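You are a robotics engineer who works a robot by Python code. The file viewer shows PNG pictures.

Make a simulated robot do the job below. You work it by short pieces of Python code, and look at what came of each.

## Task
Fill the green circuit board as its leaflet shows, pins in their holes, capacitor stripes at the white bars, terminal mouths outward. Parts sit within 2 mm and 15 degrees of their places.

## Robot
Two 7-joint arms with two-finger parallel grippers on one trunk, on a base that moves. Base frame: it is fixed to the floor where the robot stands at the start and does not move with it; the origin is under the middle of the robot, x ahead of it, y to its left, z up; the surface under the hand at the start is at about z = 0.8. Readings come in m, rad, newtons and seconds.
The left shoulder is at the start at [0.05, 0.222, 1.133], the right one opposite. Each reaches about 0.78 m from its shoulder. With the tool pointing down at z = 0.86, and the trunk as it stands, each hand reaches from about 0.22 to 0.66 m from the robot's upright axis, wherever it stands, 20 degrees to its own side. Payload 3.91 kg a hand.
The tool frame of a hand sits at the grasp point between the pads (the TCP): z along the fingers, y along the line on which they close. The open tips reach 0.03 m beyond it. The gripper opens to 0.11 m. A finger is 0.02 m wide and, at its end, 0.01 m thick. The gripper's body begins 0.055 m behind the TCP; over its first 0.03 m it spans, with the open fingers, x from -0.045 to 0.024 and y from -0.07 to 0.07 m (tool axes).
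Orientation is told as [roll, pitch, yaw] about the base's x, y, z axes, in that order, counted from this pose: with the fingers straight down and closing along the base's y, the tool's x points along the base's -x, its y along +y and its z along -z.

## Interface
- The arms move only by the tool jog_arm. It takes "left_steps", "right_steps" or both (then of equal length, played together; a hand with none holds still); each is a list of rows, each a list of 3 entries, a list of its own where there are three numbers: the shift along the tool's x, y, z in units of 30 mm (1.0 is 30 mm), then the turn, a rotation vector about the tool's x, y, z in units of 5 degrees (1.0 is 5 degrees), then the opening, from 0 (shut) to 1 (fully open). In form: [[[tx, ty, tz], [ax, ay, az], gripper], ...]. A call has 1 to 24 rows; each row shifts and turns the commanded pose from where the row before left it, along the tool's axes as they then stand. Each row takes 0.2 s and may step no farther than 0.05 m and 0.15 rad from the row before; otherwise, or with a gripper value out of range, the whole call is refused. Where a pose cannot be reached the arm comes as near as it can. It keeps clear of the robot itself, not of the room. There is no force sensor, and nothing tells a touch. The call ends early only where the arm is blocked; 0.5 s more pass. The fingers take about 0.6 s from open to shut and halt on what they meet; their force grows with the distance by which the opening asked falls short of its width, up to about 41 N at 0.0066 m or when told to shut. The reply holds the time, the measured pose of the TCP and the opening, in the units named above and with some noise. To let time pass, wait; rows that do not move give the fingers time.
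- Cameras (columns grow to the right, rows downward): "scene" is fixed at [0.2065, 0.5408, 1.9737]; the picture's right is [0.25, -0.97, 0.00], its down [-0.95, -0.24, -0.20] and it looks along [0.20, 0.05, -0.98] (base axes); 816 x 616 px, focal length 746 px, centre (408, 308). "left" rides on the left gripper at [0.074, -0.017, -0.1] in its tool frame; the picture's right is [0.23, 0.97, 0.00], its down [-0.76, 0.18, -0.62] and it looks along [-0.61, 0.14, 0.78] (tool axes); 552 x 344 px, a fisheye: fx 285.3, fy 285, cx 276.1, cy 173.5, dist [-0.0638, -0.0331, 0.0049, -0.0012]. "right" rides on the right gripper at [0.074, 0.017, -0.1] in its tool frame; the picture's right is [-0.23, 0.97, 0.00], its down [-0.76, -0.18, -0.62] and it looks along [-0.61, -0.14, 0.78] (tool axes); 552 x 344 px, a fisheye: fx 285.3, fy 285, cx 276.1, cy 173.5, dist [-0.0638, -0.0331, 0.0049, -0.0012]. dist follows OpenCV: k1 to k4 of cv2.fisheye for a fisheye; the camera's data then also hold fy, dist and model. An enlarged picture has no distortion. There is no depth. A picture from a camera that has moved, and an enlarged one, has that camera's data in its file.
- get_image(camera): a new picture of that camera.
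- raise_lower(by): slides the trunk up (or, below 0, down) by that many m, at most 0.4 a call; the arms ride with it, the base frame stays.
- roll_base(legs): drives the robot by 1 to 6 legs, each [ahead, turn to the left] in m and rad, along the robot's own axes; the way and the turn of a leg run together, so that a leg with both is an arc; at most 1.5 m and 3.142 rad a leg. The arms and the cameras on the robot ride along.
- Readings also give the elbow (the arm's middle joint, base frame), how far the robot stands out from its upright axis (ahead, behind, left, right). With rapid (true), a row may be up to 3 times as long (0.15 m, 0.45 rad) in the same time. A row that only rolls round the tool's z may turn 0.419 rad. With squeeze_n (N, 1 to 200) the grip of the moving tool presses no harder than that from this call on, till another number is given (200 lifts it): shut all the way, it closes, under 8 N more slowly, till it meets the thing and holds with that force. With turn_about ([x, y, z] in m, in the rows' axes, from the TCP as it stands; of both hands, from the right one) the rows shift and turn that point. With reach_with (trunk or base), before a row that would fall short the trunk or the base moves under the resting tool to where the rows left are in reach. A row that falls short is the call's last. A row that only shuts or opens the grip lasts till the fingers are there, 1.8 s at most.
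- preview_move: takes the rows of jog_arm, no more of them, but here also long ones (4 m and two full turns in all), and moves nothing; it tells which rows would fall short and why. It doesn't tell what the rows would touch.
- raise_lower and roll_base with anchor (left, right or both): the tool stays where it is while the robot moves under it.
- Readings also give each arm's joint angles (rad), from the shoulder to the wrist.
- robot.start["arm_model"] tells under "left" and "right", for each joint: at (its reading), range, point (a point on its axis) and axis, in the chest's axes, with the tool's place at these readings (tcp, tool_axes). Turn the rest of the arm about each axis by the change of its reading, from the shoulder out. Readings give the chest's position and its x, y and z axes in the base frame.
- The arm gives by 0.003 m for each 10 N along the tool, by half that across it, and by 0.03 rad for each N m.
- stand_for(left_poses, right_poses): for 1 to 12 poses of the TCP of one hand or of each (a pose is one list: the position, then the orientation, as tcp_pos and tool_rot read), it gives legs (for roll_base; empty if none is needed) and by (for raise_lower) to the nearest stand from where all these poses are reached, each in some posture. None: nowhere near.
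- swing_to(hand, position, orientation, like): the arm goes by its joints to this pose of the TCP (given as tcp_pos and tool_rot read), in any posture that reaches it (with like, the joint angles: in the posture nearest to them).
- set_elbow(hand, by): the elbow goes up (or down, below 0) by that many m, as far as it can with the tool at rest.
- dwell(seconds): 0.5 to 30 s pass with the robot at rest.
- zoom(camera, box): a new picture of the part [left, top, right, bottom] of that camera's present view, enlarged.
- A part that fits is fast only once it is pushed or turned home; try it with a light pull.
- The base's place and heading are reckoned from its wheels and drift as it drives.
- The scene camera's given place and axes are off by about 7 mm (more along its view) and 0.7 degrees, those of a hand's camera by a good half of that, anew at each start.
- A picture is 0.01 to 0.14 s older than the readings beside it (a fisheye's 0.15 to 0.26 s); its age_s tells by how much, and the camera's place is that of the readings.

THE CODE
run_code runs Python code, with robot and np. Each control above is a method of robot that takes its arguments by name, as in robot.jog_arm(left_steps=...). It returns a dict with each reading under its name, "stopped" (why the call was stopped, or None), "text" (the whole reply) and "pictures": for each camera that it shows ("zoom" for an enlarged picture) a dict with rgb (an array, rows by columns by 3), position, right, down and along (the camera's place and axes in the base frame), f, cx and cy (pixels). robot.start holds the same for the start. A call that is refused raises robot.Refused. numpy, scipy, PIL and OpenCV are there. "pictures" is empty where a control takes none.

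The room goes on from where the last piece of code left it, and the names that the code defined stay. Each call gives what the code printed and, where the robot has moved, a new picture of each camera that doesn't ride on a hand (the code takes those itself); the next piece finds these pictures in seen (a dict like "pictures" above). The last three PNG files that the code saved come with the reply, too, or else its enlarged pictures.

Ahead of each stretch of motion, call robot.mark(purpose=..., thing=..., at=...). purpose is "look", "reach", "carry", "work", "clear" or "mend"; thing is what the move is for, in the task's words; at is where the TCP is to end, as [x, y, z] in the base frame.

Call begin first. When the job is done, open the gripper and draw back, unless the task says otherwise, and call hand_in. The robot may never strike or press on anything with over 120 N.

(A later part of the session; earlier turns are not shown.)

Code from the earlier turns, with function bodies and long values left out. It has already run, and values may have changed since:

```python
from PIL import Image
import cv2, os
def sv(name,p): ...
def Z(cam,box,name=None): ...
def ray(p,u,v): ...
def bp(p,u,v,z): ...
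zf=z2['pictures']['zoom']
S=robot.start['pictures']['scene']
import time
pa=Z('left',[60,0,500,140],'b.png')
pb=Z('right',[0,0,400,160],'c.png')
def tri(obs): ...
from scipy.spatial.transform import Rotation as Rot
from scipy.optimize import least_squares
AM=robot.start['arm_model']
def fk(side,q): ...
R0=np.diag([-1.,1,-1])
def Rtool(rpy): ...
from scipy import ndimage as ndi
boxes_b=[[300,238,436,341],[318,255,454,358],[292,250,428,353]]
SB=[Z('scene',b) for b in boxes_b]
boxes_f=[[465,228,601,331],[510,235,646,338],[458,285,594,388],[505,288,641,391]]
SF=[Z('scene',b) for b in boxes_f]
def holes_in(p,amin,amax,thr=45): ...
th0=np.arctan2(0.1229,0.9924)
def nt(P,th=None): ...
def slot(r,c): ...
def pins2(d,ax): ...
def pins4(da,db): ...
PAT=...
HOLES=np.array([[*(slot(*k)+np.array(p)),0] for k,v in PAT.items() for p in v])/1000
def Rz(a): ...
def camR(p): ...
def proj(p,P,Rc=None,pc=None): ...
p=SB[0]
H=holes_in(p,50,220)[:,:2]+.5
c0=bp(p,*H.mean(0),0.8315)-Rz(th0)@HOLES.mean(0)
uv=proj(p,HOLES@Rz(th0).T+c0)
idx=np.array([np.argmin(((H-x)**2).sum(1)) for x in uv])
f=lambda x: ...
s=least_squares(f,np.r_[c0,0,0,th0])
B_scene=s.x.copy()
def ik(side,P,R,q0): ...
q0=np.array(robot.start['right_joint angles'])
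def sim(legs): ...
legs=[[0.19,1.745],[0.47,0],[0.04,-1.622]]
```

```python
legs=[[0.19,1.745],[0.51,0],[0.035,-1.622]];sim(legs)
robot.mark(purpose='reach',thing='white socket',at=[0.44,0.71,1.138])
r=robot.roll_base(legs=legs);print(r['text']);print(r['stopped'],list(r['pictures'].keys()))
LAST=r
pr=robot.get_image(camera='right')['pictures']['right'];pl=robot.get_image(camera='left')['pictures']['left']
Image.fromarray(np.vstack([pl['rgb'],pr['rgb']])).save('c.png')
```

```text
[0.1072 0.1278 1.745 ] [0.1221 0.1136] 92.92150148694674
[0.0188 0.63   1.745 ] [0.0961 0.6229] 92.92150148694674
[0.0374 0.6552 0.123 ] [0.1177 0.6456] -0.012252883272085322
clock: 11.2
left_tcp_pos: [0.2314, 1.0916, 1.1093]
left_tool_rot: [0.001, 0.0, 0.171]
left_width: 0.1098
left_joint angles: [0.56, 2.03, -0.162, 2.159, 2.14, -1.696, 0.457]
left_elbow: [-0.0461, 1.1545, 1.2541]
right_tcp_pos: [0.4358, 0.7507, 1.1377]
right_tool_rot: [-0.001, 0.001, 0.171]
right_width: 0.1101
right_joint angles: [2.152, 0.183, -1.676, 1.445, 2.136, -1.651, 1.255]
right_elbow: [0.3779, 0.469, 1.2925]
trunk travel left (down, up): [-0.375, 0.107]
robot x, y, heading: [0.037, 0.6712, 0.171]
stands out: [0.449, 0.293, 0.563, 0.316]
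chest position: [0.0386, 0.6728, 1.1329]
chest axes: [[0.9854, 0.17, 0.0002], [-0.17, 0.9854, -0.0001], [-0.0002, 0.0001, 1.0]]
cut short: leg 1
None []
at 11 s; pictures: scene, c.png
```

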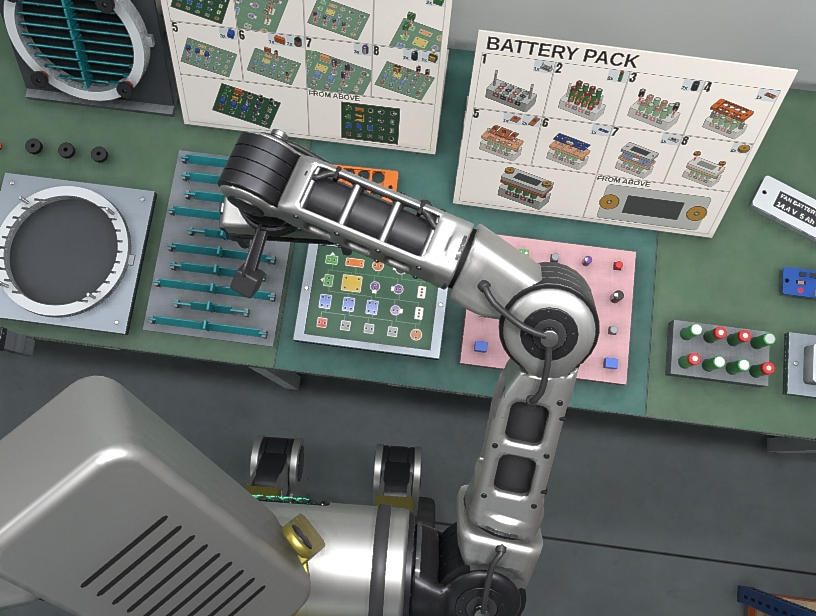

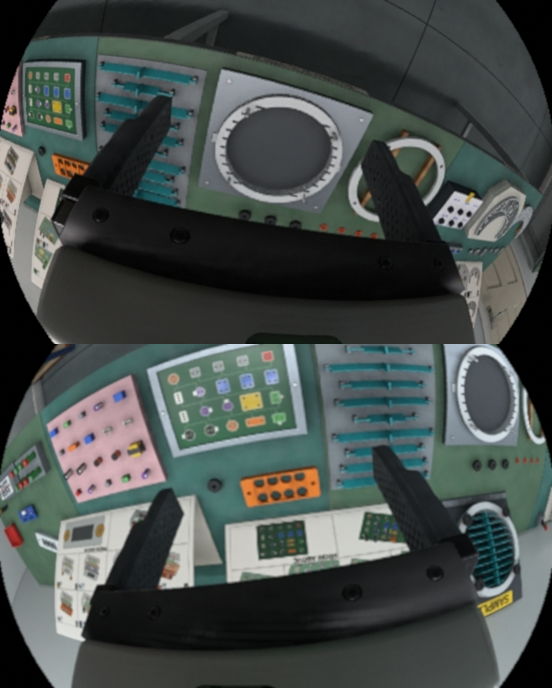

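```python
print({k:v for k,v in r.items() if k not in('text','pictures')})
S1=seen['scene']
a=S['rgb'][520:616,690:816];b=S1['rgb'][520:616,690:816]
Image.fromarray(np.hstack([a,b])).resize((1008,384)).save('a.png')
pz=Z('right',[145,0,315,120],'b.png');print({k:(v if k!='rgb' else v.shape) for k,v in pz.items()})
pz2=Z('right',[40,25,170,175],'c.png');print({k:(v if k!='rgb' else v.shape) for k,v in pz2.items()})
```

```text
{'stopped': None, 'clock': 11.2, 'left_tcp_pos': [0.2314, 1.0916, 1.1093], 'left_tool_rot': [0.001, 0.0, 0.171], 'left_width': 0.1098, 'left_joint angles': [0.56, 2.03, -0.162, 2.159, 2.14, -1.696, 0.457], 'left_elbow': [-0.0461, 1.1545, 1.2541], 'right_tcp_pos': [0.4358, 0.7507, 1.1377], 'right_tool_rot': [-0.001, 0.001, 0.171], 'right_width': 0.1101, 'right_joint angles': [2.152, 0.183, -1.676, 1.445, 2.136, -1.651, 1.255], 'right_elbow': [0.3779, 0.469, 1.2925], 'trunk travel left (down, up)': [-0.375, 0.107], 'robot x, y, heading': [0.037, 0.6712, 0.171], 'stands out': [0.449, 0.293, 0.563, 0.316], 'chest position': [0.0386, 0.6728, 1.1329], 'chest axes': [[0.9854, 0.17, 0.0002], [-0.17, 0.9854, -0.0001], [-0.0002, 0.0001, 1.0]], 'cut short': 'leg 1'}
{'position': array([0.3617, 0.7546, 1.2379]), 'right': array([ 0.0586,  0.9983, -0.0008]), 'down': array([ 0.7803, -0.0453,  0.6237]), 'along': array([ 0.6227, -0.0372, -0.7816]), 'f': 696.2, 'cx': 437.3, 'cy': 632.4, 'age_s': 0.205, 'rgb': (552, 552, 3)}
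{'position': array([0.3617, 0.7546, 1.2379]), 'right': array([ 0.0586,  0.9983, -0.0008]), 'down': array([ 0.7803, -0.0453,  0.6237]), 'along': array([ 0.6227, -0.0372, -0.7816]), 'f': 411.7, 'cx': 714.2, 'cy': 499.1, 'age_s': 0.205, 'rgb': (552, 552, 3)}
at 11 s; pictures: a.png, b.png, c.png
```

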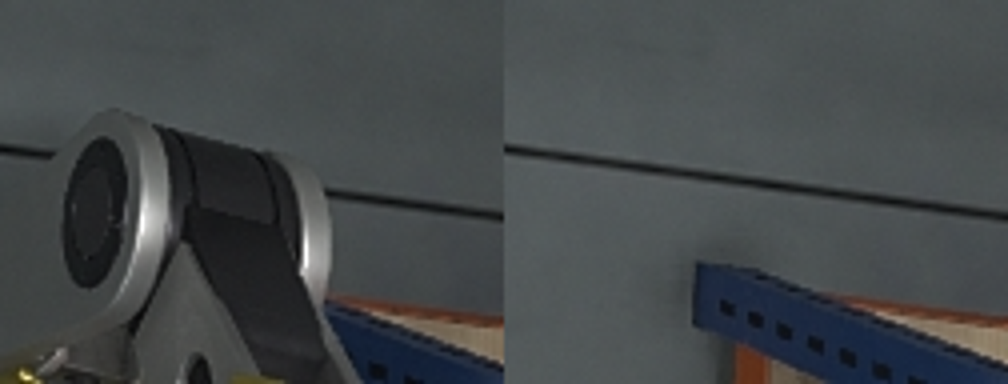

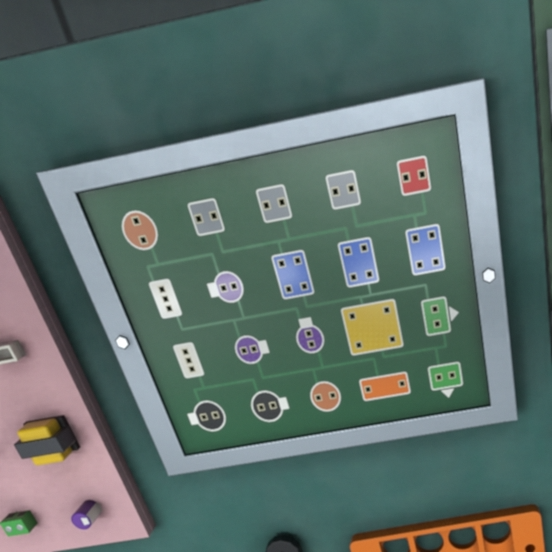

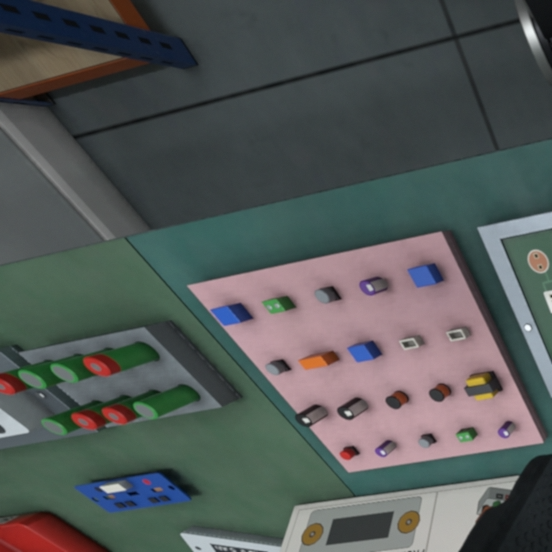

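```python
FISH=dict(f=285.3,fy=285.0,cx=276.1,cy=173.5,dist=[-0.0638,-0.0331,0.0049,-0.0012],model='fisheye')
def T(R,p): M=np.eye(4);M[:3,:3]=R;M[:3,3]=p;return M
def T6(x): return T(Rot.from_rotvec(x[3:6]).as_matrix(),x[:3])
def X6(M): return np.r_[M[:3,3],Rot.from_matrix(M[:3,:3]).as_rotvec()]
def ap(M,P): return np.asarray(P)@M[:3,:3].T+M[:3,3]
inv=np.linalg.inv
def camT(p): return T(camR(p),p['position'])
def pj(p,Xc):
    Xc=np.atleast_2d(Xc);return proj(p,Xc,np.eye(3),np.zeros(3))
def zoom_at(Xc,half=46,cam='right'):
    u,v=pj(FISH,Xc)[0]
    u=np.clip(u,half,552-half);v=np.clip(v,half,344-half)
    return Z(cam,[int(u-half),int(v-half),int(u+half),int(v+half)])
def rectify(p,Tcb,c,half,res=0.1e-3,z=0):
    g=np.arange(-half,half+res/2,res);A,B=np.meshgrid(-g,-g,indexing='ij')
    P=np.c_[A.ravel()+c[0],B.ravel()+c[1],np.full(A.size,z)]
    uv=(pj(p,ap(Tcb,P))-0.5).astype(np.float32).reshape(*A.shape,2)
    return cv2.remap(p['rgb'],uv[...,0],uv[...,1],cv2.INTER_LINEAR,borderValue=(0,0,0))
def hole_tmpl(res=0.1e-3):
    g=np.arange(-18,19)*res;A,B=np.meshgrid(g,g);m=np.maximum(abs(A),abs(B))
    t=np.clip((m-1.2e-3)/res+.5,0,1).astype(np.float32);return cv2.GaussianBlur(t,(0,0),1.5)
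HT=hole_tmpl()
def find_holes(p,Tcb,search=1.5e-3,thr=0.8):
    out=[];uv=pj(p,ap(Tcb,HOLES));h,w=p['rgb'].shape[:2]
    for i,(u,v) in enumerate(uv):
        if not(15<u<w-15 and 15<v<h-15): continue
        im=rectify(p,Tcb,HOLES[i],1.8e-3+search).astype(np.float32).mean(2)
        m=cv2.matchTemplate(im,HT,cv2.TM_CCOEFF_NORMED);j,k=np.unravel_index(m.argmax(),m.shape)
        if m.max()<thr or j in(0,m.shape[0]-1) or k in(0,m.shape[1]-1): continue
        dj=(m[j-1,k]-m[j+1,k])/(2*(m[j-1,k]-2*m[j,k]+m[j+1,k]));dk=(m[j,k-1]-m[j,k+1])/(2*(m[j,k-1]-2*m[j,k]+m[j,k+1]))
        c=(m.shape[0]-1)/2
        P=HOLES[i]-np.array([j+dj-c,k+dk-c,0])*1e-4
        X=ap(Tcb,P);out.append((i,X[0]/X[2],X[1]/X[2],m.max()))
    return np.array(out).reshape(-1,4)
def pnp(obs,Tcb):
    P=HOLES[obs[:,0].astype(int)]
    def f(x):
        X=ap(Tcb@T6(x),P);return ((X[:,:2]/X[:,2:]-obs[:,1:3])*X[:,2:]*1000).ravel()
    s=least_squares(f,np.zeros(6),loss='soft_l1',f_scale=0.05,x_scale=[1e-3]*3+[1e-2]*3);return Tcb@T6(s.x),s.fun
# first guess from four picked places
pts=np.array([[*slot(3,0),0],[*slot(3,4),0],[*slot(0,4),0],[*slot(0,0),0]])/1000
uvs=np.array([[414,175],[140,230],[209,415],[445,377]],float)
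K=np.array([[pz['f'],0,pz['cx']],[0,pz['f'],pz['cy']],[0,0,1]])
ok,rv,tv=cv2.solvePnP(pts,uvs,K,None,flags=cv2.SOLVEPNP_IPPE);Tcb=T6(np.r_[tv.ravel(),rv.ravel()])
zs=[zoom_at(ap(Tcb,[0,b,0]),46) for b in(-0.04,0.04)];print([z['f'] for z in zs])
for it in range(2):
    obs=np.vstack([find_holes(z,Tcb,thr=0.6) for z in zs]);Tcb,res=pnp(obs,Tcb);print(len(obs),res.std(),obs[:,3].min())
TB=camT(pz)@Tcb;print(X6(TB),B_scene)
sv('a.png',zs[0]);Image.fromarray(rectify(zs[0],Tcb,[0,-0.04],0.07,0.2e-3)).save('b.png')
```

```text
[1136.7, 1216.8]
75 0.02791608116005388 0.9459261298179626
75 0.027926045192695235 0.9465341567993164
[ 0.459   0.6719  0.8164 -0.0027 -0.0085  0.1065] [ 0.4388  0.6565  0.8311 -0.0011 -0.0055  0.1227]
at 11 s; pictures: a.png, b.png
```

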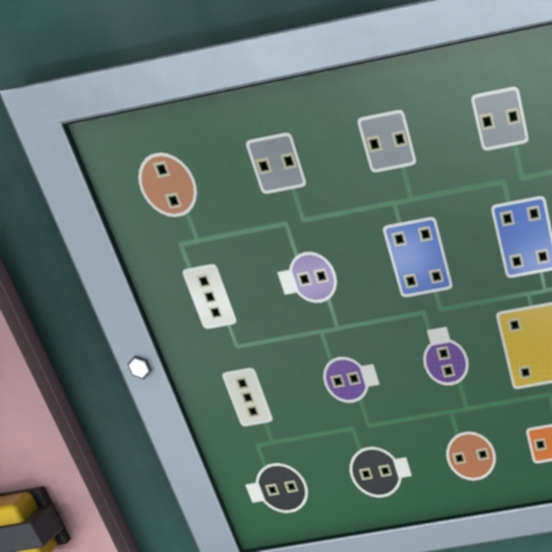

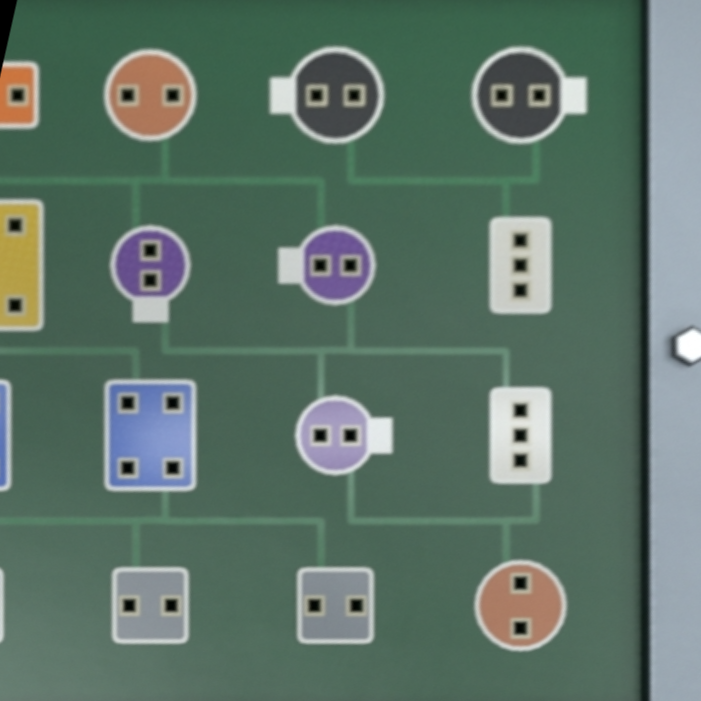

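```python
import copy
FOAM={(0,0):'purple',(0,1):'term',(0,2):'button',(0,3):'purple',(0,4):'button',
(1,0):'trafo',(1,1):'coil',(1,2):'coil',(1,3):'black',(1,4):'black',
(2,0):'socket',(2,1):'socket',(2,2):'relay',(2,3):'orange',(2,4):'button',
(3,0):'relay',(3,1):'purple',(3,2):'button',(3,3):'term',(3,4):'relay'}
Tsb=inv(camT(SB[0]))@T(Rot.from_euler('xyz',B_scene[3:]).as_matrix(),B_scene[:3])
def bpc(p,Tcb,u,v,z):
    M=inv(Tcb);d=M[:3,:3]@np.array([(u-p['cx'])/p['f'],(v-p['cy'])/p['f'],1]);o=M[:3,3];return o+d*(z-o[2])/d[2]
def tric(obs):
    A=np.zeros((3,3));b=np.zeros(3)
    for p,Tc,u,v in obs:
        M=inv(Tc);d=M[:3,:3]@np.array([(u-p['cx'])/p['f'],(v-p['cy'])/p['f'],1]);d/=np.linalg.norm(d)
        N=np.eye(3)-np.outer(d,d);A+=N;b+=N@M[:3,3]
    return np.linalg.solve(A,b)
for a,b in [((146,43),(543,442)),((710,113),(349,472)),((677,578),(188,285)),((92,503),(442,232))]:
    print(tric([(zf,Tsb,*a),(pz2,Tcb,*b)])*1000)
for uv in [(202,107),(645,163),(163,448),(620,507)]: print(bpc(zf,Tsb,*uv,0.004)*1000)
Tcb0=Tcb.copy()
ZF0=[zoom_at(ap(Tcb,[a,b,0.005]),30) for a,b in [(-0.03,-0.19),(0.07,-0.19),(-0.03,-0.30),(0.07,-0.30)]]
print([z['f'] for z in ZF0])
Image.fromarray(np.vstack([np.hstack([z['rgb'] for z in ZF0[:2]]),np.hstack([z['rgb'] for z in ZF0[2:]])])).save('a.png')
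```

```text
[ 125.0654 -146.9444    0.5341]
[ 125.9792 -402.9726   -0.8574]
[ -85.9066 -403.4265   -1.3746]
[ -85.7718 -146.9257   -0.6928]
[  97.7816 -174.9816    4.    ]
[  97.5375 -374.4107    4.    ]
[ -58.3692 -174.7069    4.    ]
[ -58.4247 -375.1684    4.    ]
[1216.8, 1657.6, 864.2, 1262.7]
at 11 s; pictures: a.png
```

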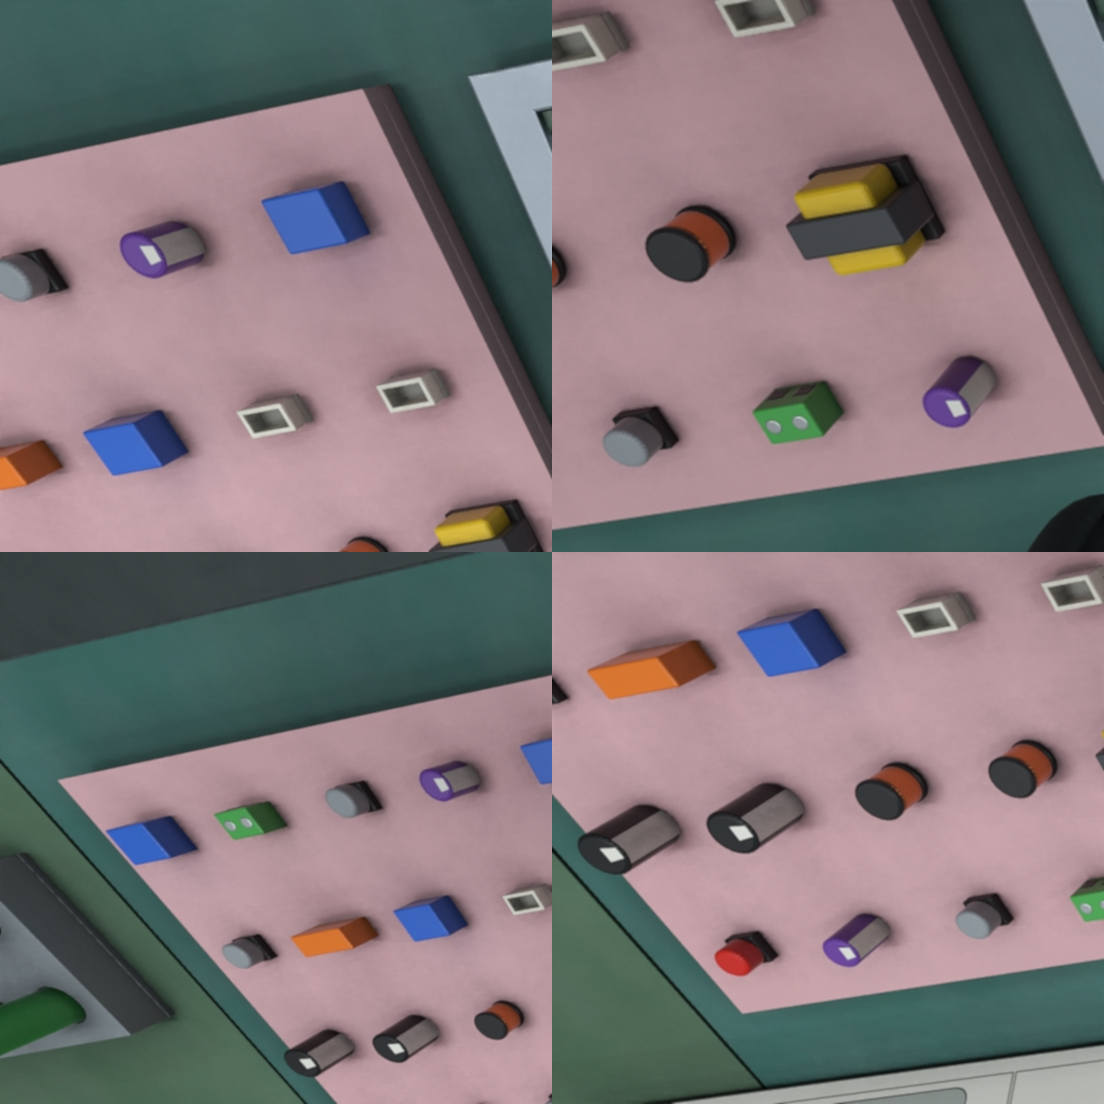

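```python
# part shapes (mm); local axes a,b,z; origin at the middle of the underside
DIM={'socket':[9,16,12],'relay':[15,19,16],'orange':[10,26,18],'term':[10,16,14],'purple':[12,20],'black':[16,26],
'button':[12,4,12,13],'coil':[15,17],'trafo':[22,27,3,9,28,25,23,19,21]}
def prims(kind,d):
    if kind in('socket','relay','orange','term'): return [('box',d[0],d[1],0,d[2])]
    if kind in('purple','black','coil'): return [('cyl',d[0],0,d[1])]
    if kind=='button': return [('box',d[0],d[0],0,d[1]),('cyl',d[2],d[1],d[3])]
    if kind=='trafo': return [('box',d[0],d[1],0,d[2]),('box',d[3],d[4],d[2],d[5]),('box',d[6],d[7],d[2],d[8])]
NS=7
def prim_pts(pr,c,kind=None):
    # returns points, tangents, outward directions, class (0 hidden, 1 outline, 2 inner edge)
    P=[];Tn=[];Nn=[];C=[];s=np.linspace(-.72,.72,NS)
    if pr[0]=='box':
        h=np.array([pr[1]/2,pr[2]/2,(pr[4]-pr[3])/2]);o=np.array([0,0,(pr[3]+pr[4])/2]);cc=c-o
        for ax in range(3):
            i,j=[k for k in range(3) if k!=ax]
            for si in(-1,1):
                for sj in(-1,1):
                    p=np.zeros((NS,3));p[:,ax]=s*h[ax];p[:,i]=si*h[i];p[:,j]=sj*h[j];P.append(p+o)
                    t=np.zeros((NS,3));t[:,ax]=1;Tn.append(t);n=np.zeros((NS,3));n[:,i]=si;n[:,j]=sj;Nn.append(n)
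                    C.append(np.full(NS,int(si*cc[i]>h[i])+int(sj*cc[j]>h[j])))
    else:
        r=pr[1]/2;a0=np.arctan2(c[1],c[0]);da=np.arccos(min(1,r/max(np.hypot(c[0],c[1]),1e-6)))
        for z,sg in((pr[3],1),(pr[2],-1)):
            an=a0+np.linspace(0,2*np.pi,28,endpoint=False);u=np.c_[np.cos(an),np.sin(an),0*an]
            P.append(u*r+[0,0,z]);Tn.append(np.c_[-np.sin(an),np.cos(an),0*an]);Nn.append(u+[0,0,sg])
            C.append((u[:,:2]@c[:2]>r).astype(int)+int(sg*(c[2]-z)>0))
        for sg in(-1,1):
            an=a0+sg*da;u=np.array([np.cos(an),np.sin(an),0]);p=np.tile(u*r,(NS,1));p[:,2]=(pr[2]+pr[3])/2+s*(pr[3]-pr[2])/2
            P.append(p);Tn.append(np.tile([0,0,1.],(NS,1)));Nn.append(np.tile(u,(NS,1)));C.append(np.full(NS,0 if kind=='coil' else 1))
    return [np.concatenate(x) for x in(P,Tn,Nn,C)]
def hits(pr,c,P,m=0.3):
    # does the sight line through P meet the primitive (grown by m)?
    d=P-c;d/=np.linalg.norm(d,axis=1)[:,None];s=np.arange(-45,45,0.5)
    X=P[:,None,:]+s[None,:,None]*d[:,None,:]
    if pr[0]=='box': ins=(abs(X[...,0])<pr[1]/2+m)&(abs(X[...,1])<pr[2]/2+m)&(X[...,2]>pr[3]-m)&(X[...,2]<pr[4]+m)
    else: ins=(np.hypot(X[...,0],X[...,1])<pr[1]/2+m)&(X[...,2]>pr[2]-m)&(X[...,2]<pr[3]+m)
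    return ins.any(1)
def model_pts(kind,d,c,vis=False):
    prs=prims(kind,d);out=[prim_pts(p,c,kind) for p in prs]
    if vis and len(prs)>1:
        for i,o in enumerate(out):
            for j,p in enumerate(prs):
                if i!=j: o[3][hits(p,c,o[0])]=0
    return [np.concatenate([o[k] for o in out]) for k in range(4)]
def associate(p,kind,d,Tcp,rng=1.2,cls=(1,),gmin=6,keep=None):
    c=inv(Tcp)[:3,3]*1000;P,Tn,Nn,C=model_pts(kind,d,c,True)
    uv=pj(p,ap(Tcp,P/1000));t=pj(p,ap(Tcp,(P+.1*Tn)/1000))-uv;t/=np.linalg.norm(t,axis=1)[:,None]+1e-12;n=np.c_[-t[:,1],t[:,0]]
    sc=p['f']/Tcp[2,3]/1000;h,w=p['rgb'].shape[:2];R=rng*sc+2
    ok=np.isin(C,cls)&(uv[:,0]>R+2)&(uv[:,0]<w-R-2)&(uv[:,1]>R+2)&(uv[:,1]<h-R-2)
    if keep is not None: ok&=keep(P)
    idx=np.where(ok)[0]
    if len(idx)==0: return idx,np.zeros((0,2)),np.zeros((0,2)),sc
    s=np.arange(-R,R+.01,.25);im=p['rgb'].astype(np.float32);prof=0
    for k in(-2,-1,0,1,2):
        X=(uv[idx,None,:]+s[None,:,None]*n[idx,None,:]+k*t[idx,None,:]-.5).astype(np.float32)
        prof=prof+cv2.remap(im,X[...,0],X[...,1],cv2.INTER_LINEAR)/5
    g=np.linalg.norm(ndi.gaussian_filter1d(prof,4,axis=1,order=1,mode='nearest'),axis=2)*4
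    j=(g*np.exp(-.5*(s/(R*.9))**2)).argmax(1);good=[];pos=[]
    for a,jj in enumerate(j):
        while 0<jj<len(s)-1 and max(g[a,jj-1],g[a,jj+1])>g[a,jj]: jj+=1 if g[a,jj+1]>g[a,jj-1] else -1
        if jj<4 or jj>len(s)-5 or g[a,jj]<gmin: continue
        dd=(g[a,jj-1]-g[a,jj+1])/(2*(g[a,jj-1]-2*g[a,jj]+g[a,jj+1])-1e-9);good.append(a);pos.append(s[jj]+dd*.25)
    good=np.array(good,int);idx=idx[good]
    return idx,uv[idx]+np.array(pos)[:,None]*n[idx] if len(idx) else np.zeros((0,2)),n[idx],sc
def edge_res(p,kind,d,Tcp,A):
    idx,q,n,sc=A
    if len(idx)==0: return np.zeros(0)
    P=model_pts(kind,d,inv(Tcp)[:3,3]*1000)[0][idx]
    return ((pj(p,ap(Tcp,P/1000))-q)*n).sum(1)/sc
def overlay(p,items,scale=1):
    im=cv2.resize(p['rgb'],None,fx=scale,fy=scale,interpolation=cv2.INTER_CUBIC).copy()
    for kind,d,Tcp in items:
        P,_,_,C=model_pts(kind,d,inv(Tcp)[:3,3]*1000,True)
        for (u,v),c in zip(pj(p,ap(Tcp,P/1000))*scale-.5,C):
            if c and abs(u)<5000 and abs(v)<5000: cv2.circle(im,(int(u*16),int(v*16)),16,(0,255,255) if c==1 else (255,255,0),-1,cv2.LINE_AA,4)
    return im
FP={k:np.array([98-52*k[0],-175-50*k[1],0.,0.]) for k in FOAM}   # a,b,z (mm), yaw
def Tpart(x): return T(Rz(x[3]),np.array(x[:3])/1000)
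VIEWS=[(p,Tsb) for p in SF]+[(p,Tcb0) for p in ZF0]
def fit_kind(kind,views,rng):
    keys=[k for k in FOAM if FOAM[k]==kind];nd=len(DIM[kind])
    As=[(k,p,Tc,associate(p,kind,DIM[kind],Tc@Tpart(FP[k]),rng)) for k in keys for p,Tc in views]
    As=[a for a in As if len(a[3][0])]
    x0=np.r_[DIM[kind],np.concatenate([FP[k][:3] for k in keys])]
    def f(x):
        return np.concatenate([edge_res(p,kind,x[:nd],Tc@Tpart(np.r_[x[nd+3*keys.index(k):][:3],FP[k][3]]),A) for k,p,Tc,A in As]+[0.02*(x-x0)])
    s=least_squares(f,x0,loss='soft_l1',f_scale=0.1)
    DIM[kind]=s.x[:nd].tolist()
    for i,k in enumerate(keys): FP[k][:3]=s.x[nd+3*i:][:3]
    return np.median(abs(s.fun))
t0=time.time()
for kind in DIM:
    for rng in(2.5,1.5,0.8): e=fit_kind(kind,VIEWS,rng)
    print(kind,np.round(DIM[kind],2),round(e,3),[(k,(FP[k][:3]-[98-52*k[0],-175-50*k[1],0]).round(2).tolist()) for k in FOAM if FOAM[k]==kind])
print(time.time()-t0)
ims=[overlay(z,[(FOAM[k],DIM[FOAM[k]],Tcb0@Tpart(FP[k])) for k in FOAM]) for z in ZF0]
Image.fromarray(np.vstack([np.hstack(ims[:2]),np.hstack(ims[2:])])).save('a.png')
```

```text
socket [ 4.78 13.35 14.66] 0.198 [((2, 0), [0.6, 0.12, -4.19]), ((2, 1), [0.81, -0.36, -4.89])]
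relay [14.64 18.48 14.89] 0.099 [((2, 2), [-0.06, 0.06, -0.01]), ((3, 0), [0.05, -0.1, -0.27]), ((3, 4), [-0.07, 0.15, 0.8])]
orange [ 9.63 25.56 17.88] 0.099 [((2, 3), [-0.03, -0.03, -0.17])]
term [10.67 15.62 13.75] 0.103 [((0, 1), [-0.01, 0.0, -0.17]), ((3, 3), [-0.01, -0.03, 0.01])]
purple [12.16 19.96] 0.128 [((0, 0), [0.12, -0.2, -1.01]), ((0, 3), [0.12, -0.2, -0.88]), ((3, 1), [0.01, -0.21, -0.97])]
black [15.53 24.66] 0.119 [((1, 3), [0.12, -0.15, -0.67]), ((1, 4), [0.05, -0.08, -0.43])]
button [11.44  5.26 11.95 13.14] 0.078 [((0, 2), [-0.23, 0.1, 0.13]), ((0, 4), [-0.18, 0.1, 0.04]), ((2, 4), [-0.05, 0.07, 0.21]), ((3, 2), [-0.06, 0.09, 0.19])]
coil [14.72 15.56] 0.051 [((1, 1), [-0.04, -0.02, 0.56]), ((1, 2), [0.04, -0.05, 0.42])]
trafo [21.27 25.42 15.83  9.43 27.38 22.   21.77 18.78 19.68] 0.066 [((1, 0), [-0.15, 0.02, -0.17])]
20.410426139831543
at 11 s; pictures: a.png
```

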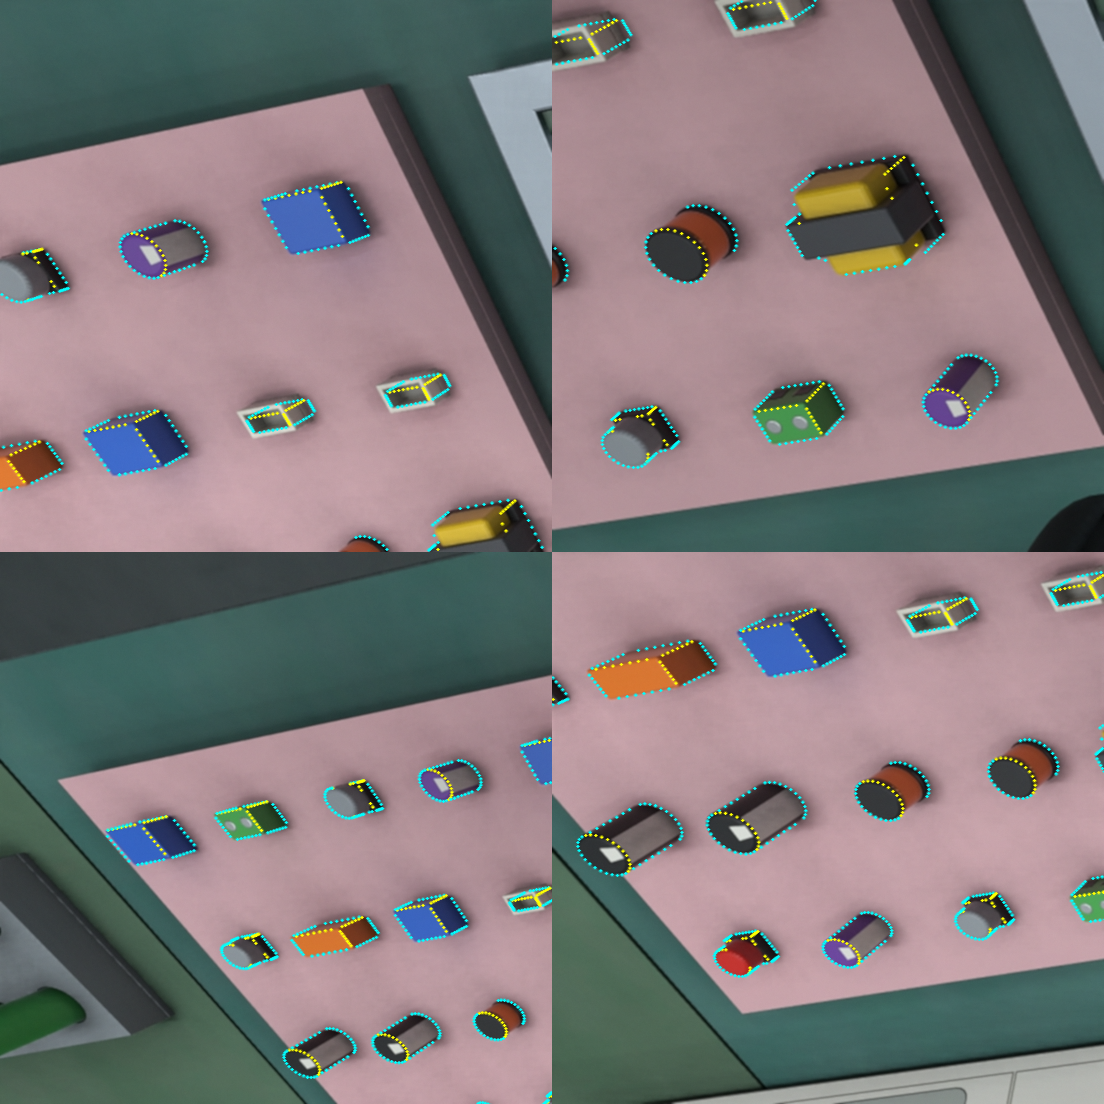

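```python
for k in FP: FP[k]=np.array([98-52*k[0],-175-50*k[1],0.,0.])
DIM['socket']=[9,16,12]
def toolT(r): return T(Rtool(r['right_tool_rot']),r['right_tcp_pos'])
Xn=inv(toolT(robot.start))@camT(robot.start['pictures'].get('right',pb));print(Xn)
Xn2=inv(toolT(LAST))@camT(pz);print(Xn2)
f1=Z('right',[135,130,215,210]);f2=Z('right',[355,90,435,170])
print(f1['f'],f2['f'])
def gam(im,g=0.5): return (255*(im/255.)**g).astype(np.uint8)
ims=[]
for f_ in(f1,f2):
    im=gam(f_['rgb']).copy()
    for y in(-.055,.055):
        for x in(-.01,0,.01):
            for z in (0.03,0.0):
                u,v=pj(f_,ap(inv(Xn),[x,y,z]))[0]
                cv2.circle(im,(int(u),int(v)),2,(255,0,0),-1)
    ims.append(im)
Image.fromarray(np.hstack(ims)).save('a.png')
```

```text
[[-0.2264 -0.7629 -0.6056  0.0724]
 [ 0.974  -0.1779 -0.1399  0.0166]
 [-0.001  -0.6215  0.7834 -0.1015]
 [ 0.      0.      0.      1.    ]]
[[-0.2276 -0.7606 -0.608   0.0725]
 [ 0.9737 -0.178  -0.1418  0.0164]
 [-0.0004 -0.6243  0.7811 -0.1001]
 [ 0.      0.      0.      1.    ]]
1624.9 1422.1
at 11 s; pictures: a.png
```

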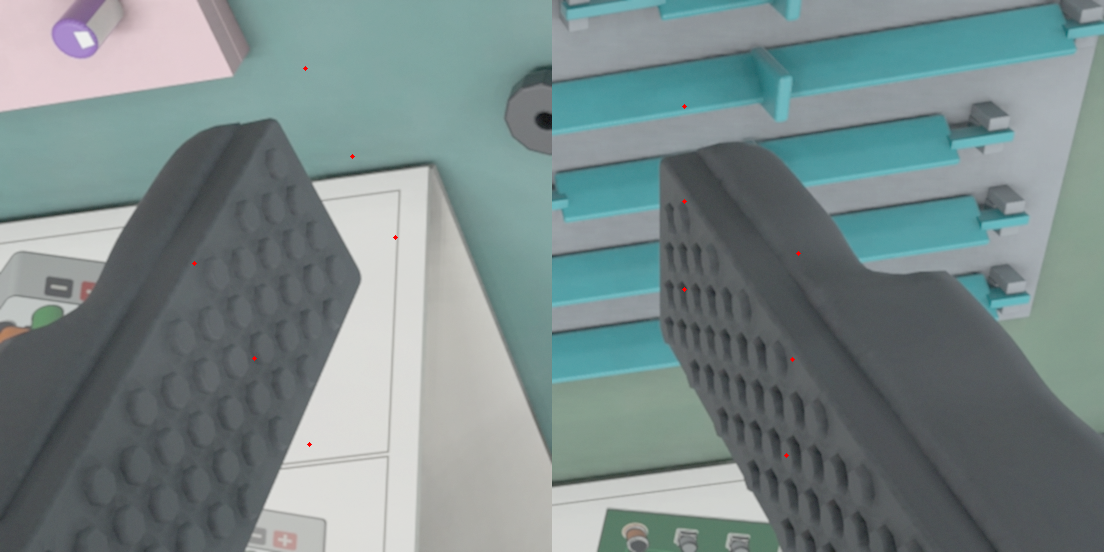

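```python
Rn=Rot.from_matrix([Xn[:3,:3],Xn2[:3,:3]]).mean().as_matrix()
def rc(p,u,v): d=np.array([(u-p['cx'])/p['f'],(v-p['cy'])/p['f'],1]);return d/np.linalg.norm(d)
for a,b in[((275.5,118.5),(109,156)),((362,278),(110,335))]:
    d1=Rn@rc(f1,*a);d2=Rn@rc(f2,*b)
    s,res,_,_=np.linalg.lstsq(np.c_[-d1,d2],[0,0.110,0],rcond=None)
    print(s,np.sqrt(res),(s[0]*d1+s[1]*d2)/2, (s[0]*d1+s[1]*d2)/2+[0.0735,0.017,-0.1])
for i in range(3):
    p=robot.get_image(camera='right')['pictures']['right'];print(p['position'])
pv=robot.preview_move(right_steps=[[[0,0,0],[0,0,0],1.0]]);print(pv['text'])
```

```text
[0.162  0.1479] [0.0002] [-0.0653 -0.02    0.1279] [ 0.0082 -0.003   0.0279]
[0.1706 0.1571] [0.0009] [-0.0847 -0.0202  0.1276] [-0.0112 -0.0032  0.0276]
[0.3617 0.7546 1.2379]
[0.3617 0.7546 1.2379]
[0.3617 0.7546 1.2379]
every row is in reach
at 11 s; pictures: scene
```

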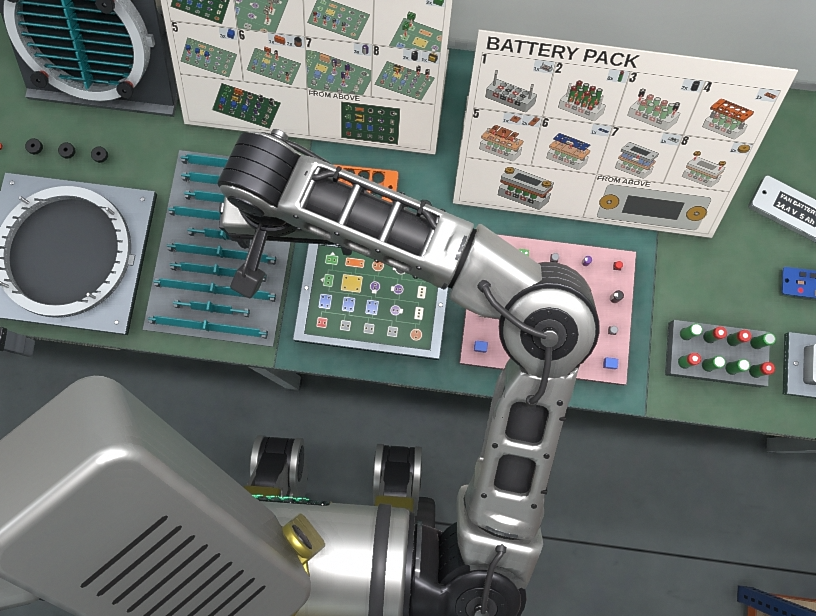

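```python
X=T(Rn,[0.075,0.0201,-0.0978])
for uv in [(150,150),(185,143),(215,147),(250,185),(285,235),(312,267),(395,272),(480,378),(550,428)]:
    d=Rn@rc(f2,*uv)
    print([((X[:3,3]+d*(x-X[0,3])/d[0])*1000-[0,55,0]).round(1).tolist() for x in (0.01,0.005)])
TB=toolT(LAST)@X@Tcb0;print(X6(TB))
TB=T(Rz(X6(TB)[5]),TB[:3,3])
TIP=0.03
def pose(a,b,ztip,yaw):
    "tool pose in the board frame; a,b,ztip in mm, yaw in degrees"
    return T(Rz(np.radians(yaw))@R0,[a/1000,b/1000,ztip/1000+TIP])
def desc(M):
    tip=ap(M,[0,0,TIP])*1000;e=Rot.from_matrix(M[:3,:3]@R0).as_euler('xyz',degrees=True)
    return 'tip %.2f %.2f %.2f  rpy %.2f %.2f %.2f'%(*tip,*e)
def yaw_of(M,near=45):
    y=Rot.from_matrix(M[:3,:3]@R0).as_euler('xyz',degrees=True)[2];return (y-near+180)%360-180+near
def rows_from(Ms,gs):
    rows=[]
    for A,B,g in zip(Ms[:-1],Ms[1:],gs):
        D=inv(A)@B;rows.append([(D[:3,3]/0.03).tolist(),(Rot.from_matrix(D[:3,:3]).as_rotvec()/np.radians(5)).tolist(),float(g)])
    return rows
def smooth(u): return u*u*(3-2*u)
def path(M0,M1,via=(),g0=None,g1=None,vmax=0.032,wmax=0.142,turn=(0.0,1.0),grip=(0.0,0.7),nmin=2,dyaw=None):
    "flowing path M0->M1; via: Bezier control points for the position; turn/grip: part of the time in which they change"
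    cp=np.array([M0[:3,3],*via,M1[:3,3]]);u=np.linspace(0,1,400);pts=np.repeat(cp[None],400,0)
    while pts.shape[1]>1: pts=pts[:,:-1]*(1-u[:,None,None])+pts[:,1:]*u[:,None,None]
    pts=pts[:,0];L=np.r_[0,np.cumsum(np.linalg.norm(np.diff(pts,axis=0),axis=1))]+u*1e-9
    if dyaw is None: dyaw=yaw_of(M1)-yaw_of(M0)
    dy=np.radians(dyaw);rest=Rot.from_matrix(M1[:3,:3]@(Rz(dy)@M0[:3,:3]).T).as_rotvec()
    for n in range(nmin,60):
        t=np.linspace(0,1,n+1);s=smooth(t)
        P=np.c_[[np.interp(s*L[-1],L,pts[:,i]) for i in range(3)]].T
        w=np.clip((t-turn[0])/(turn[1]-turn[0]),0,1);w=0.85*w+0.15*smooth(w)
        if np.linalg.norm(np.diff(P,axis=0),axis=1).max()<=vmax and np.diff(w).max()*(abs(dy)+np.linalg.norm(rest))<=wmax: break
    Ms=[T(Rot.from_rotvec(rest*wi).as_matrix()@Rz(dy*wi)@M0[:3,:3],p) for p,wi in zip(P,w)]
    gs=g0+(g1-g0)*np.clip((t[1:]-grip[0])/(grip[1]-grip[0]),0,1)
    return Ms,gs
CUR=inv(TB)@toolT(LAST);GRIP=1.0;print(desc(CUR))
Ms,gs=path(CUR,pose(-6,-175,32,90),via=[np.array([-0.006,-0.175,0.17])],g0=1.0,g1=0.19)
rows=rows_from(Ms,gs);print(len(rows))
for M in Ms: print(desc(M))
print(robot.preview_move(right_steps=rows)['text'])
```

```text
[[10.0, 3.5, 28.8], [5.0, 6.5, 38.6]]
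[[10.0, 6.6, 28.8], [5.0, 9.8, 38.5]]
[[10.0, 8.7, 26.8], [5.0, 12.0, 36.3]]
[[10.0, 8.9, 18.5], [5.0, 12.3, 27.5]]
[[10.0, 8.4, 9.2], [5.0, 11.8, 17.4]]
[[10.0, 8.5, 3.6], [5.0, 11.8, 11.4]]
[[10.0, 13.5, 0.6], [5.0, 17.2, 8.2]]
[[10.0, 12.7, -14.4], [5.0, 16.4, -7.9]]
[[10.0, 14.0, -20.9], [5.0, 17.8, -15.0]]
[ 0.4551  0.6754  0.8139 -0.0022 -0.0067  0.1072]
tip -11.18 76.89 293.83  rpy -0.06 0.06 3.66
18
tip -11.18 76.89 293.83  rpy -0.06 0.06 3.66
tip -11.12 74.03 292.08  rpy -0.05 0.06 7.85
tip -10.95 65.92 287.08  rpy -0.05 0.06 12.26
tip -10.69 53.26 279.16  rpy -0.05 0.06 16.85
tip -10.35 36.79 268.60  rpy -0.04 0.06 21.60
tip -9.95 17.24 255.68  rpy -0.04 0.06 26.49
tip -9.50 -4.62 240.66  rpy -0.03 0.06 31.48
tip -9.02 -27.99 223.77  rpy -0.03 0.06 36.55
tip -8.53 -52.09 205.26  rpy -0.02 0.06 41.68
tip -8.04 -76.07 185.38  rpy -0.02 0.06 46.83
tip -7.56 -99.10 164.40  rpy -0.01 0.05 51.98
tip -7.13 -120.29 142.64  rpy -0.01 0.05 57.11
tip -6.75 -138.78 120.52  rpy -0.00 0.04 62.18
tip -6.44 -153.75 98.64  rpy -0.00 0.03 67.17
tip -6.22 -164.57 77.87  rpy -0.00 0.03 72.06
tip -6.08 -171.15 59.46  rpy 0.00 0.02 76.81
tip -6.02 -174.14 44.84  rpy 0.00 0.01 81.40
tip -6.00 -174.94 35.35  rpy 0.00 0.01 85.81
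tip -6.00 -175.00 32.00  rpy 0.00 0.00 90.00
every row is in reach
at 11 s; pictures: scene
```

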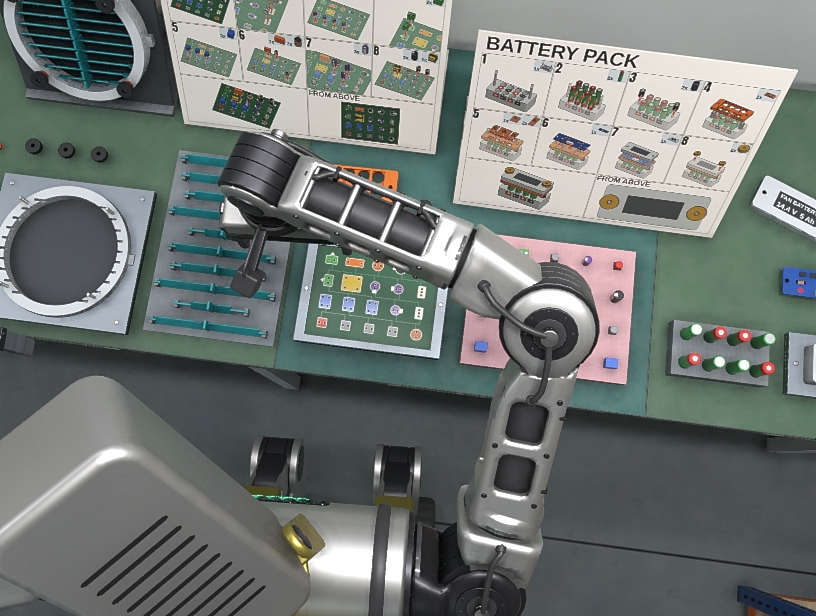

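```python
CMD=CUR.copy()   # commanded pose, reckoned from my own rows
LOG=[]
def W(M): return (TB@M)[:3,3].round(4).tolist()
def run(Ms,gs,**kw):
    global CMD,CUR,GRIP,LAST
    rows=rows_from(Ms,gs);r=robot.jog_arm(right_steps=rows,**kw);LAST=r
    D=inv(Ms[0])@Ms[-1];CMD=CMD@D;CUR=CUR@D;GRIP=float(gs[-1])
    extra={k:v for k,v in r.items() if not(k.startswith('left') or k.startswith('right') or k.startswith('chest') or k in('text','pictures','clock','stands out','robot x, y, heading','trunk travel left (down, up)')) and v is not None}
    rd=inv(TB)@toolT(r);LOG.append(dict(cmd=CMD.copy(),r={k:v for k,v in r.items() if k!='pictures'}))
    print('t=%.1f n=%d read'%(r['clock'],len(rows)),desc(rd),'| read-cmd',((ap(rd,[0,0,TIP])-ap(CMD,[0,0,TIP]))*1000).round(1),'w %.1f'%(r['right_width']*1000),extra if extra else '')
    return r
robot.mark(purpose='reach',thing='white socket',at=W(pose(-6,-175,2.5,90)))
r=run(Ms,gs);print(r['text'],r['pictures'].keys())
p=robot.get_image(camera='right')['pictures']['right']
Tcb=inv(CUR@X)
za=zoom_at(ap(Tcb,[-0.006,-0.175,0.015]),40)
Image.fromarray(np.vstack([p['rgb'],overlay(za,[(FOAM[k],DIM[FOAM[k]],Tcb@Tpart(FP[k])) for k in FOAM])])).save('a.png')
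```

```text
t=15.2 n=18 read tip -7.24 -174.77 31.23  rpy 0.34 -0.17 90.00 | read-cmd [-1.2  0.2 -0.8] w 20.8 
clock: 15.2
left_tcp_pos: [0.2317, 1.0914, 1.1094]
left_tool_rot: [0.001, 0.0, 0.171]
left_width: 0.1098
left_joint angles: [0.557, 2.032, -0.157, 2.155, 2.143, -1.7, 0.456]
left_elbow: [-0.0475, 1.1551, 1.2521]
right_tcp_pos: [0.4668, 0.5008, 0.8751]
right_tool_rot: [0.006, -0.003, 1.678]
right_width: 0.0208
right_joint angles: [1.655, 1.012, -1.906, 1.998, 1.504, -1.309, -0.52]
right_elbow: [0.3393, 0.2535, 1.1385]
right joints allow a turn about the tool's z of: [3.491, -2.443]
trunk travel left (down, up): [-0.375, 0.107]
robot x, y, heading: [0.037, 0.6712, 0.171]
stands out: [0.45, 0.293, 0.562, 0.532]
chest position: [0.0398, 0.6724, 1.1313]
chest axes: [[0.9855, 0.1697, 0.0], [-0.1697, 0.9855, 0.0001], [0.0, -0.0001, 1.0]] dict_keys([])
at 15 s; pictures: scene, a.png
```

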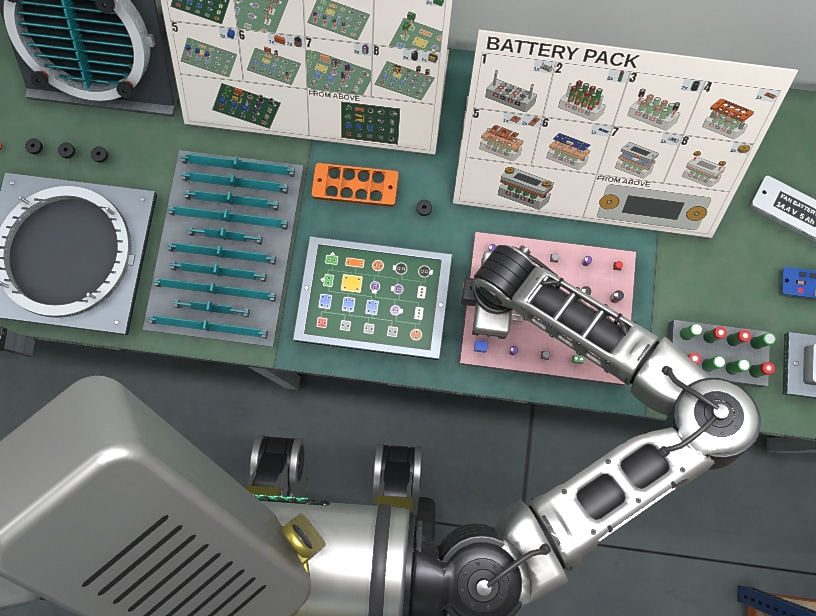

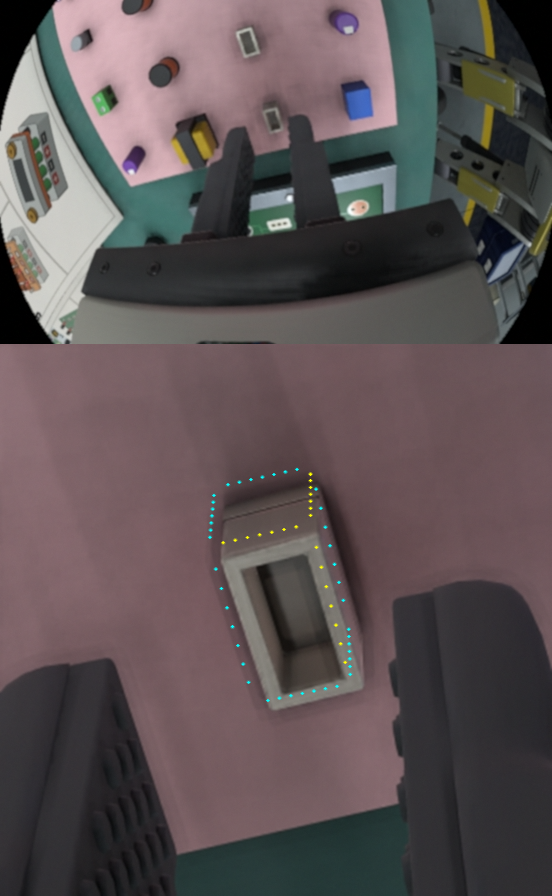

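```python
def finger_mask(Pc,width,m=0.003):
    "True where the sight line from the camera to these points (camera frame) is blocked by fingers or hand"
    Pt=ap(X,np.atleast_2d(Pc));c=X[:3,3];s=np.linspace(0.05,0.995,200)
    Q=c+s[None,:,None]*(Pt-c)[:,None,:];x,y,z=Q[...,0],abs(Q[...,1]),Q[...,2];h=width/2
    fing=(abs(x)<0.0105+m)&(y>h-m)&(y<h+np.where(z>0.005,0.010,0.016)+m)&(z<TIP+m)&(z>-0.06)
    body=(x<0.024+m)&(x>-0.045)&(y<0.075)&(z<-0.050+m)
    return (fing|body).any(1)
def in_view(Xc,m=12):
    Xc=np.atleast_2d(Xc);uv=pj(FISH,Xc);return (uv[:,0]>m)&(uv[:,0]<552-m)&(uv[:,1]>m)&(uv[:,1]<344-m)&(np.hypot(uv[:,0]-276,uv[:,1]-173)<255)
ONFOAM=set(FOAM);PLACED={}
def shots_for(Tcb,width,nmax=8,skip=()):
    out=[];c=[]
    for k in ONFOAM:
        Xc=ap(Tcb,FP[k][:3]/1000+[0,0,0.008])
        if k not in skip and in_view(Xc,22)[0] and not finger_mask(Xc,width)[0]: c.append((np.linalg.norm(Xc),k,Xc))
    for d,k,Xc in sorted(c)[:nmax]: out.append((k,zoom_at(Xc,36)))
    return out
def fit_cam(shots,Tcb,width,holes=None,rngs=(2.5,1.2,0.7),prior=None):
    for rng in rngs:
        As=[]
        for k,p in shots:
            Tcp=Tcb@Tpart(FP[k]);As.append((k,p,associate(p,FOAM[k],DIM[FOAM[k]],Tcp,rng,keep=lambda P:~finger_mask(ap(Tcp,P/1000),width))))
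        def f(x):
            Tn=Tcb@T6(x);rs=[edge_res(p,FOAM[k],DIM[FOAM[k]],Tn@Tpart(FP[k]),A) for k,p,A in As]
            if holes is not None and len(holes):
                Xh=ap(Tn,HOLES[holes[:,0].astype(int)]);rs.append(4*((Xh[:,:2]/Xh[:,2:]-holes[:,1:3])*Xh[:,2:]*1000).ravel())
            return np.concatenate(rs)
        s=least_squares(f,np.zeros(6),loss='soft_l1',f_scale=0.1,x_scale=[1e-3]*3+[1e-2]*3);Tcb=Tcb@T6(s.x)
    return Tcb,np.median(abs(s.fun)),len(s.fun)
sh1=shots_for(Tcb,0.0208,12,skip=[(2,0),(2,1)]);print([k for k,_ in sh1])
Tcb1,e,n=fit_cam(sh1,Tcb,0.0208,rngs=(3,2,1.2,.7));print(e,n,desc(inv(Tcb1)@inv(X)))
zh=[zoom_at(ap(Tcb1,[*slot(*k)/1000,0]),36) for k in[(2,4),(3,4)]]
ho=np.vstack([find_holes(z,Tcb1) for z in zh]);print(ho)
Tcb1,e,n=fit_cam(sh1,Tcb1,0.0208,holes=ho,rngs=(.7,));print(e,n,desc(inv(Tcb1)@inv(X)))
zs1=zoom_at(ap(Tcb1,FP[(2,1)][:3]/1000+[0,0,.006]),36)
ims=[overlay(z,[(FOAM[k],DIM[FOAM[k]],Tcb1@Tpart(FP[k]))]) for k,z in sh1[:4]+[((2,0),za),((2,1),zs1)]]
Image.fromarray(np.vstack([np.hstack(ims[:3]),np.hstack(ims[3:])])).save('a.png')
```

```text
[(1, 1), (3, 0), (1, 0), (0, 1), (0, 2), (0, 0)]
0.2158782133946528 90 tip -3.11 -176.91 32.87  rpy 3.09 -3.25 91.07
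[]
0.22210626405853973 92 tip -3.03 -177.03 32.91  rpy 3.18 -3.37 91.09
at 15 s; pictures: a.png
```

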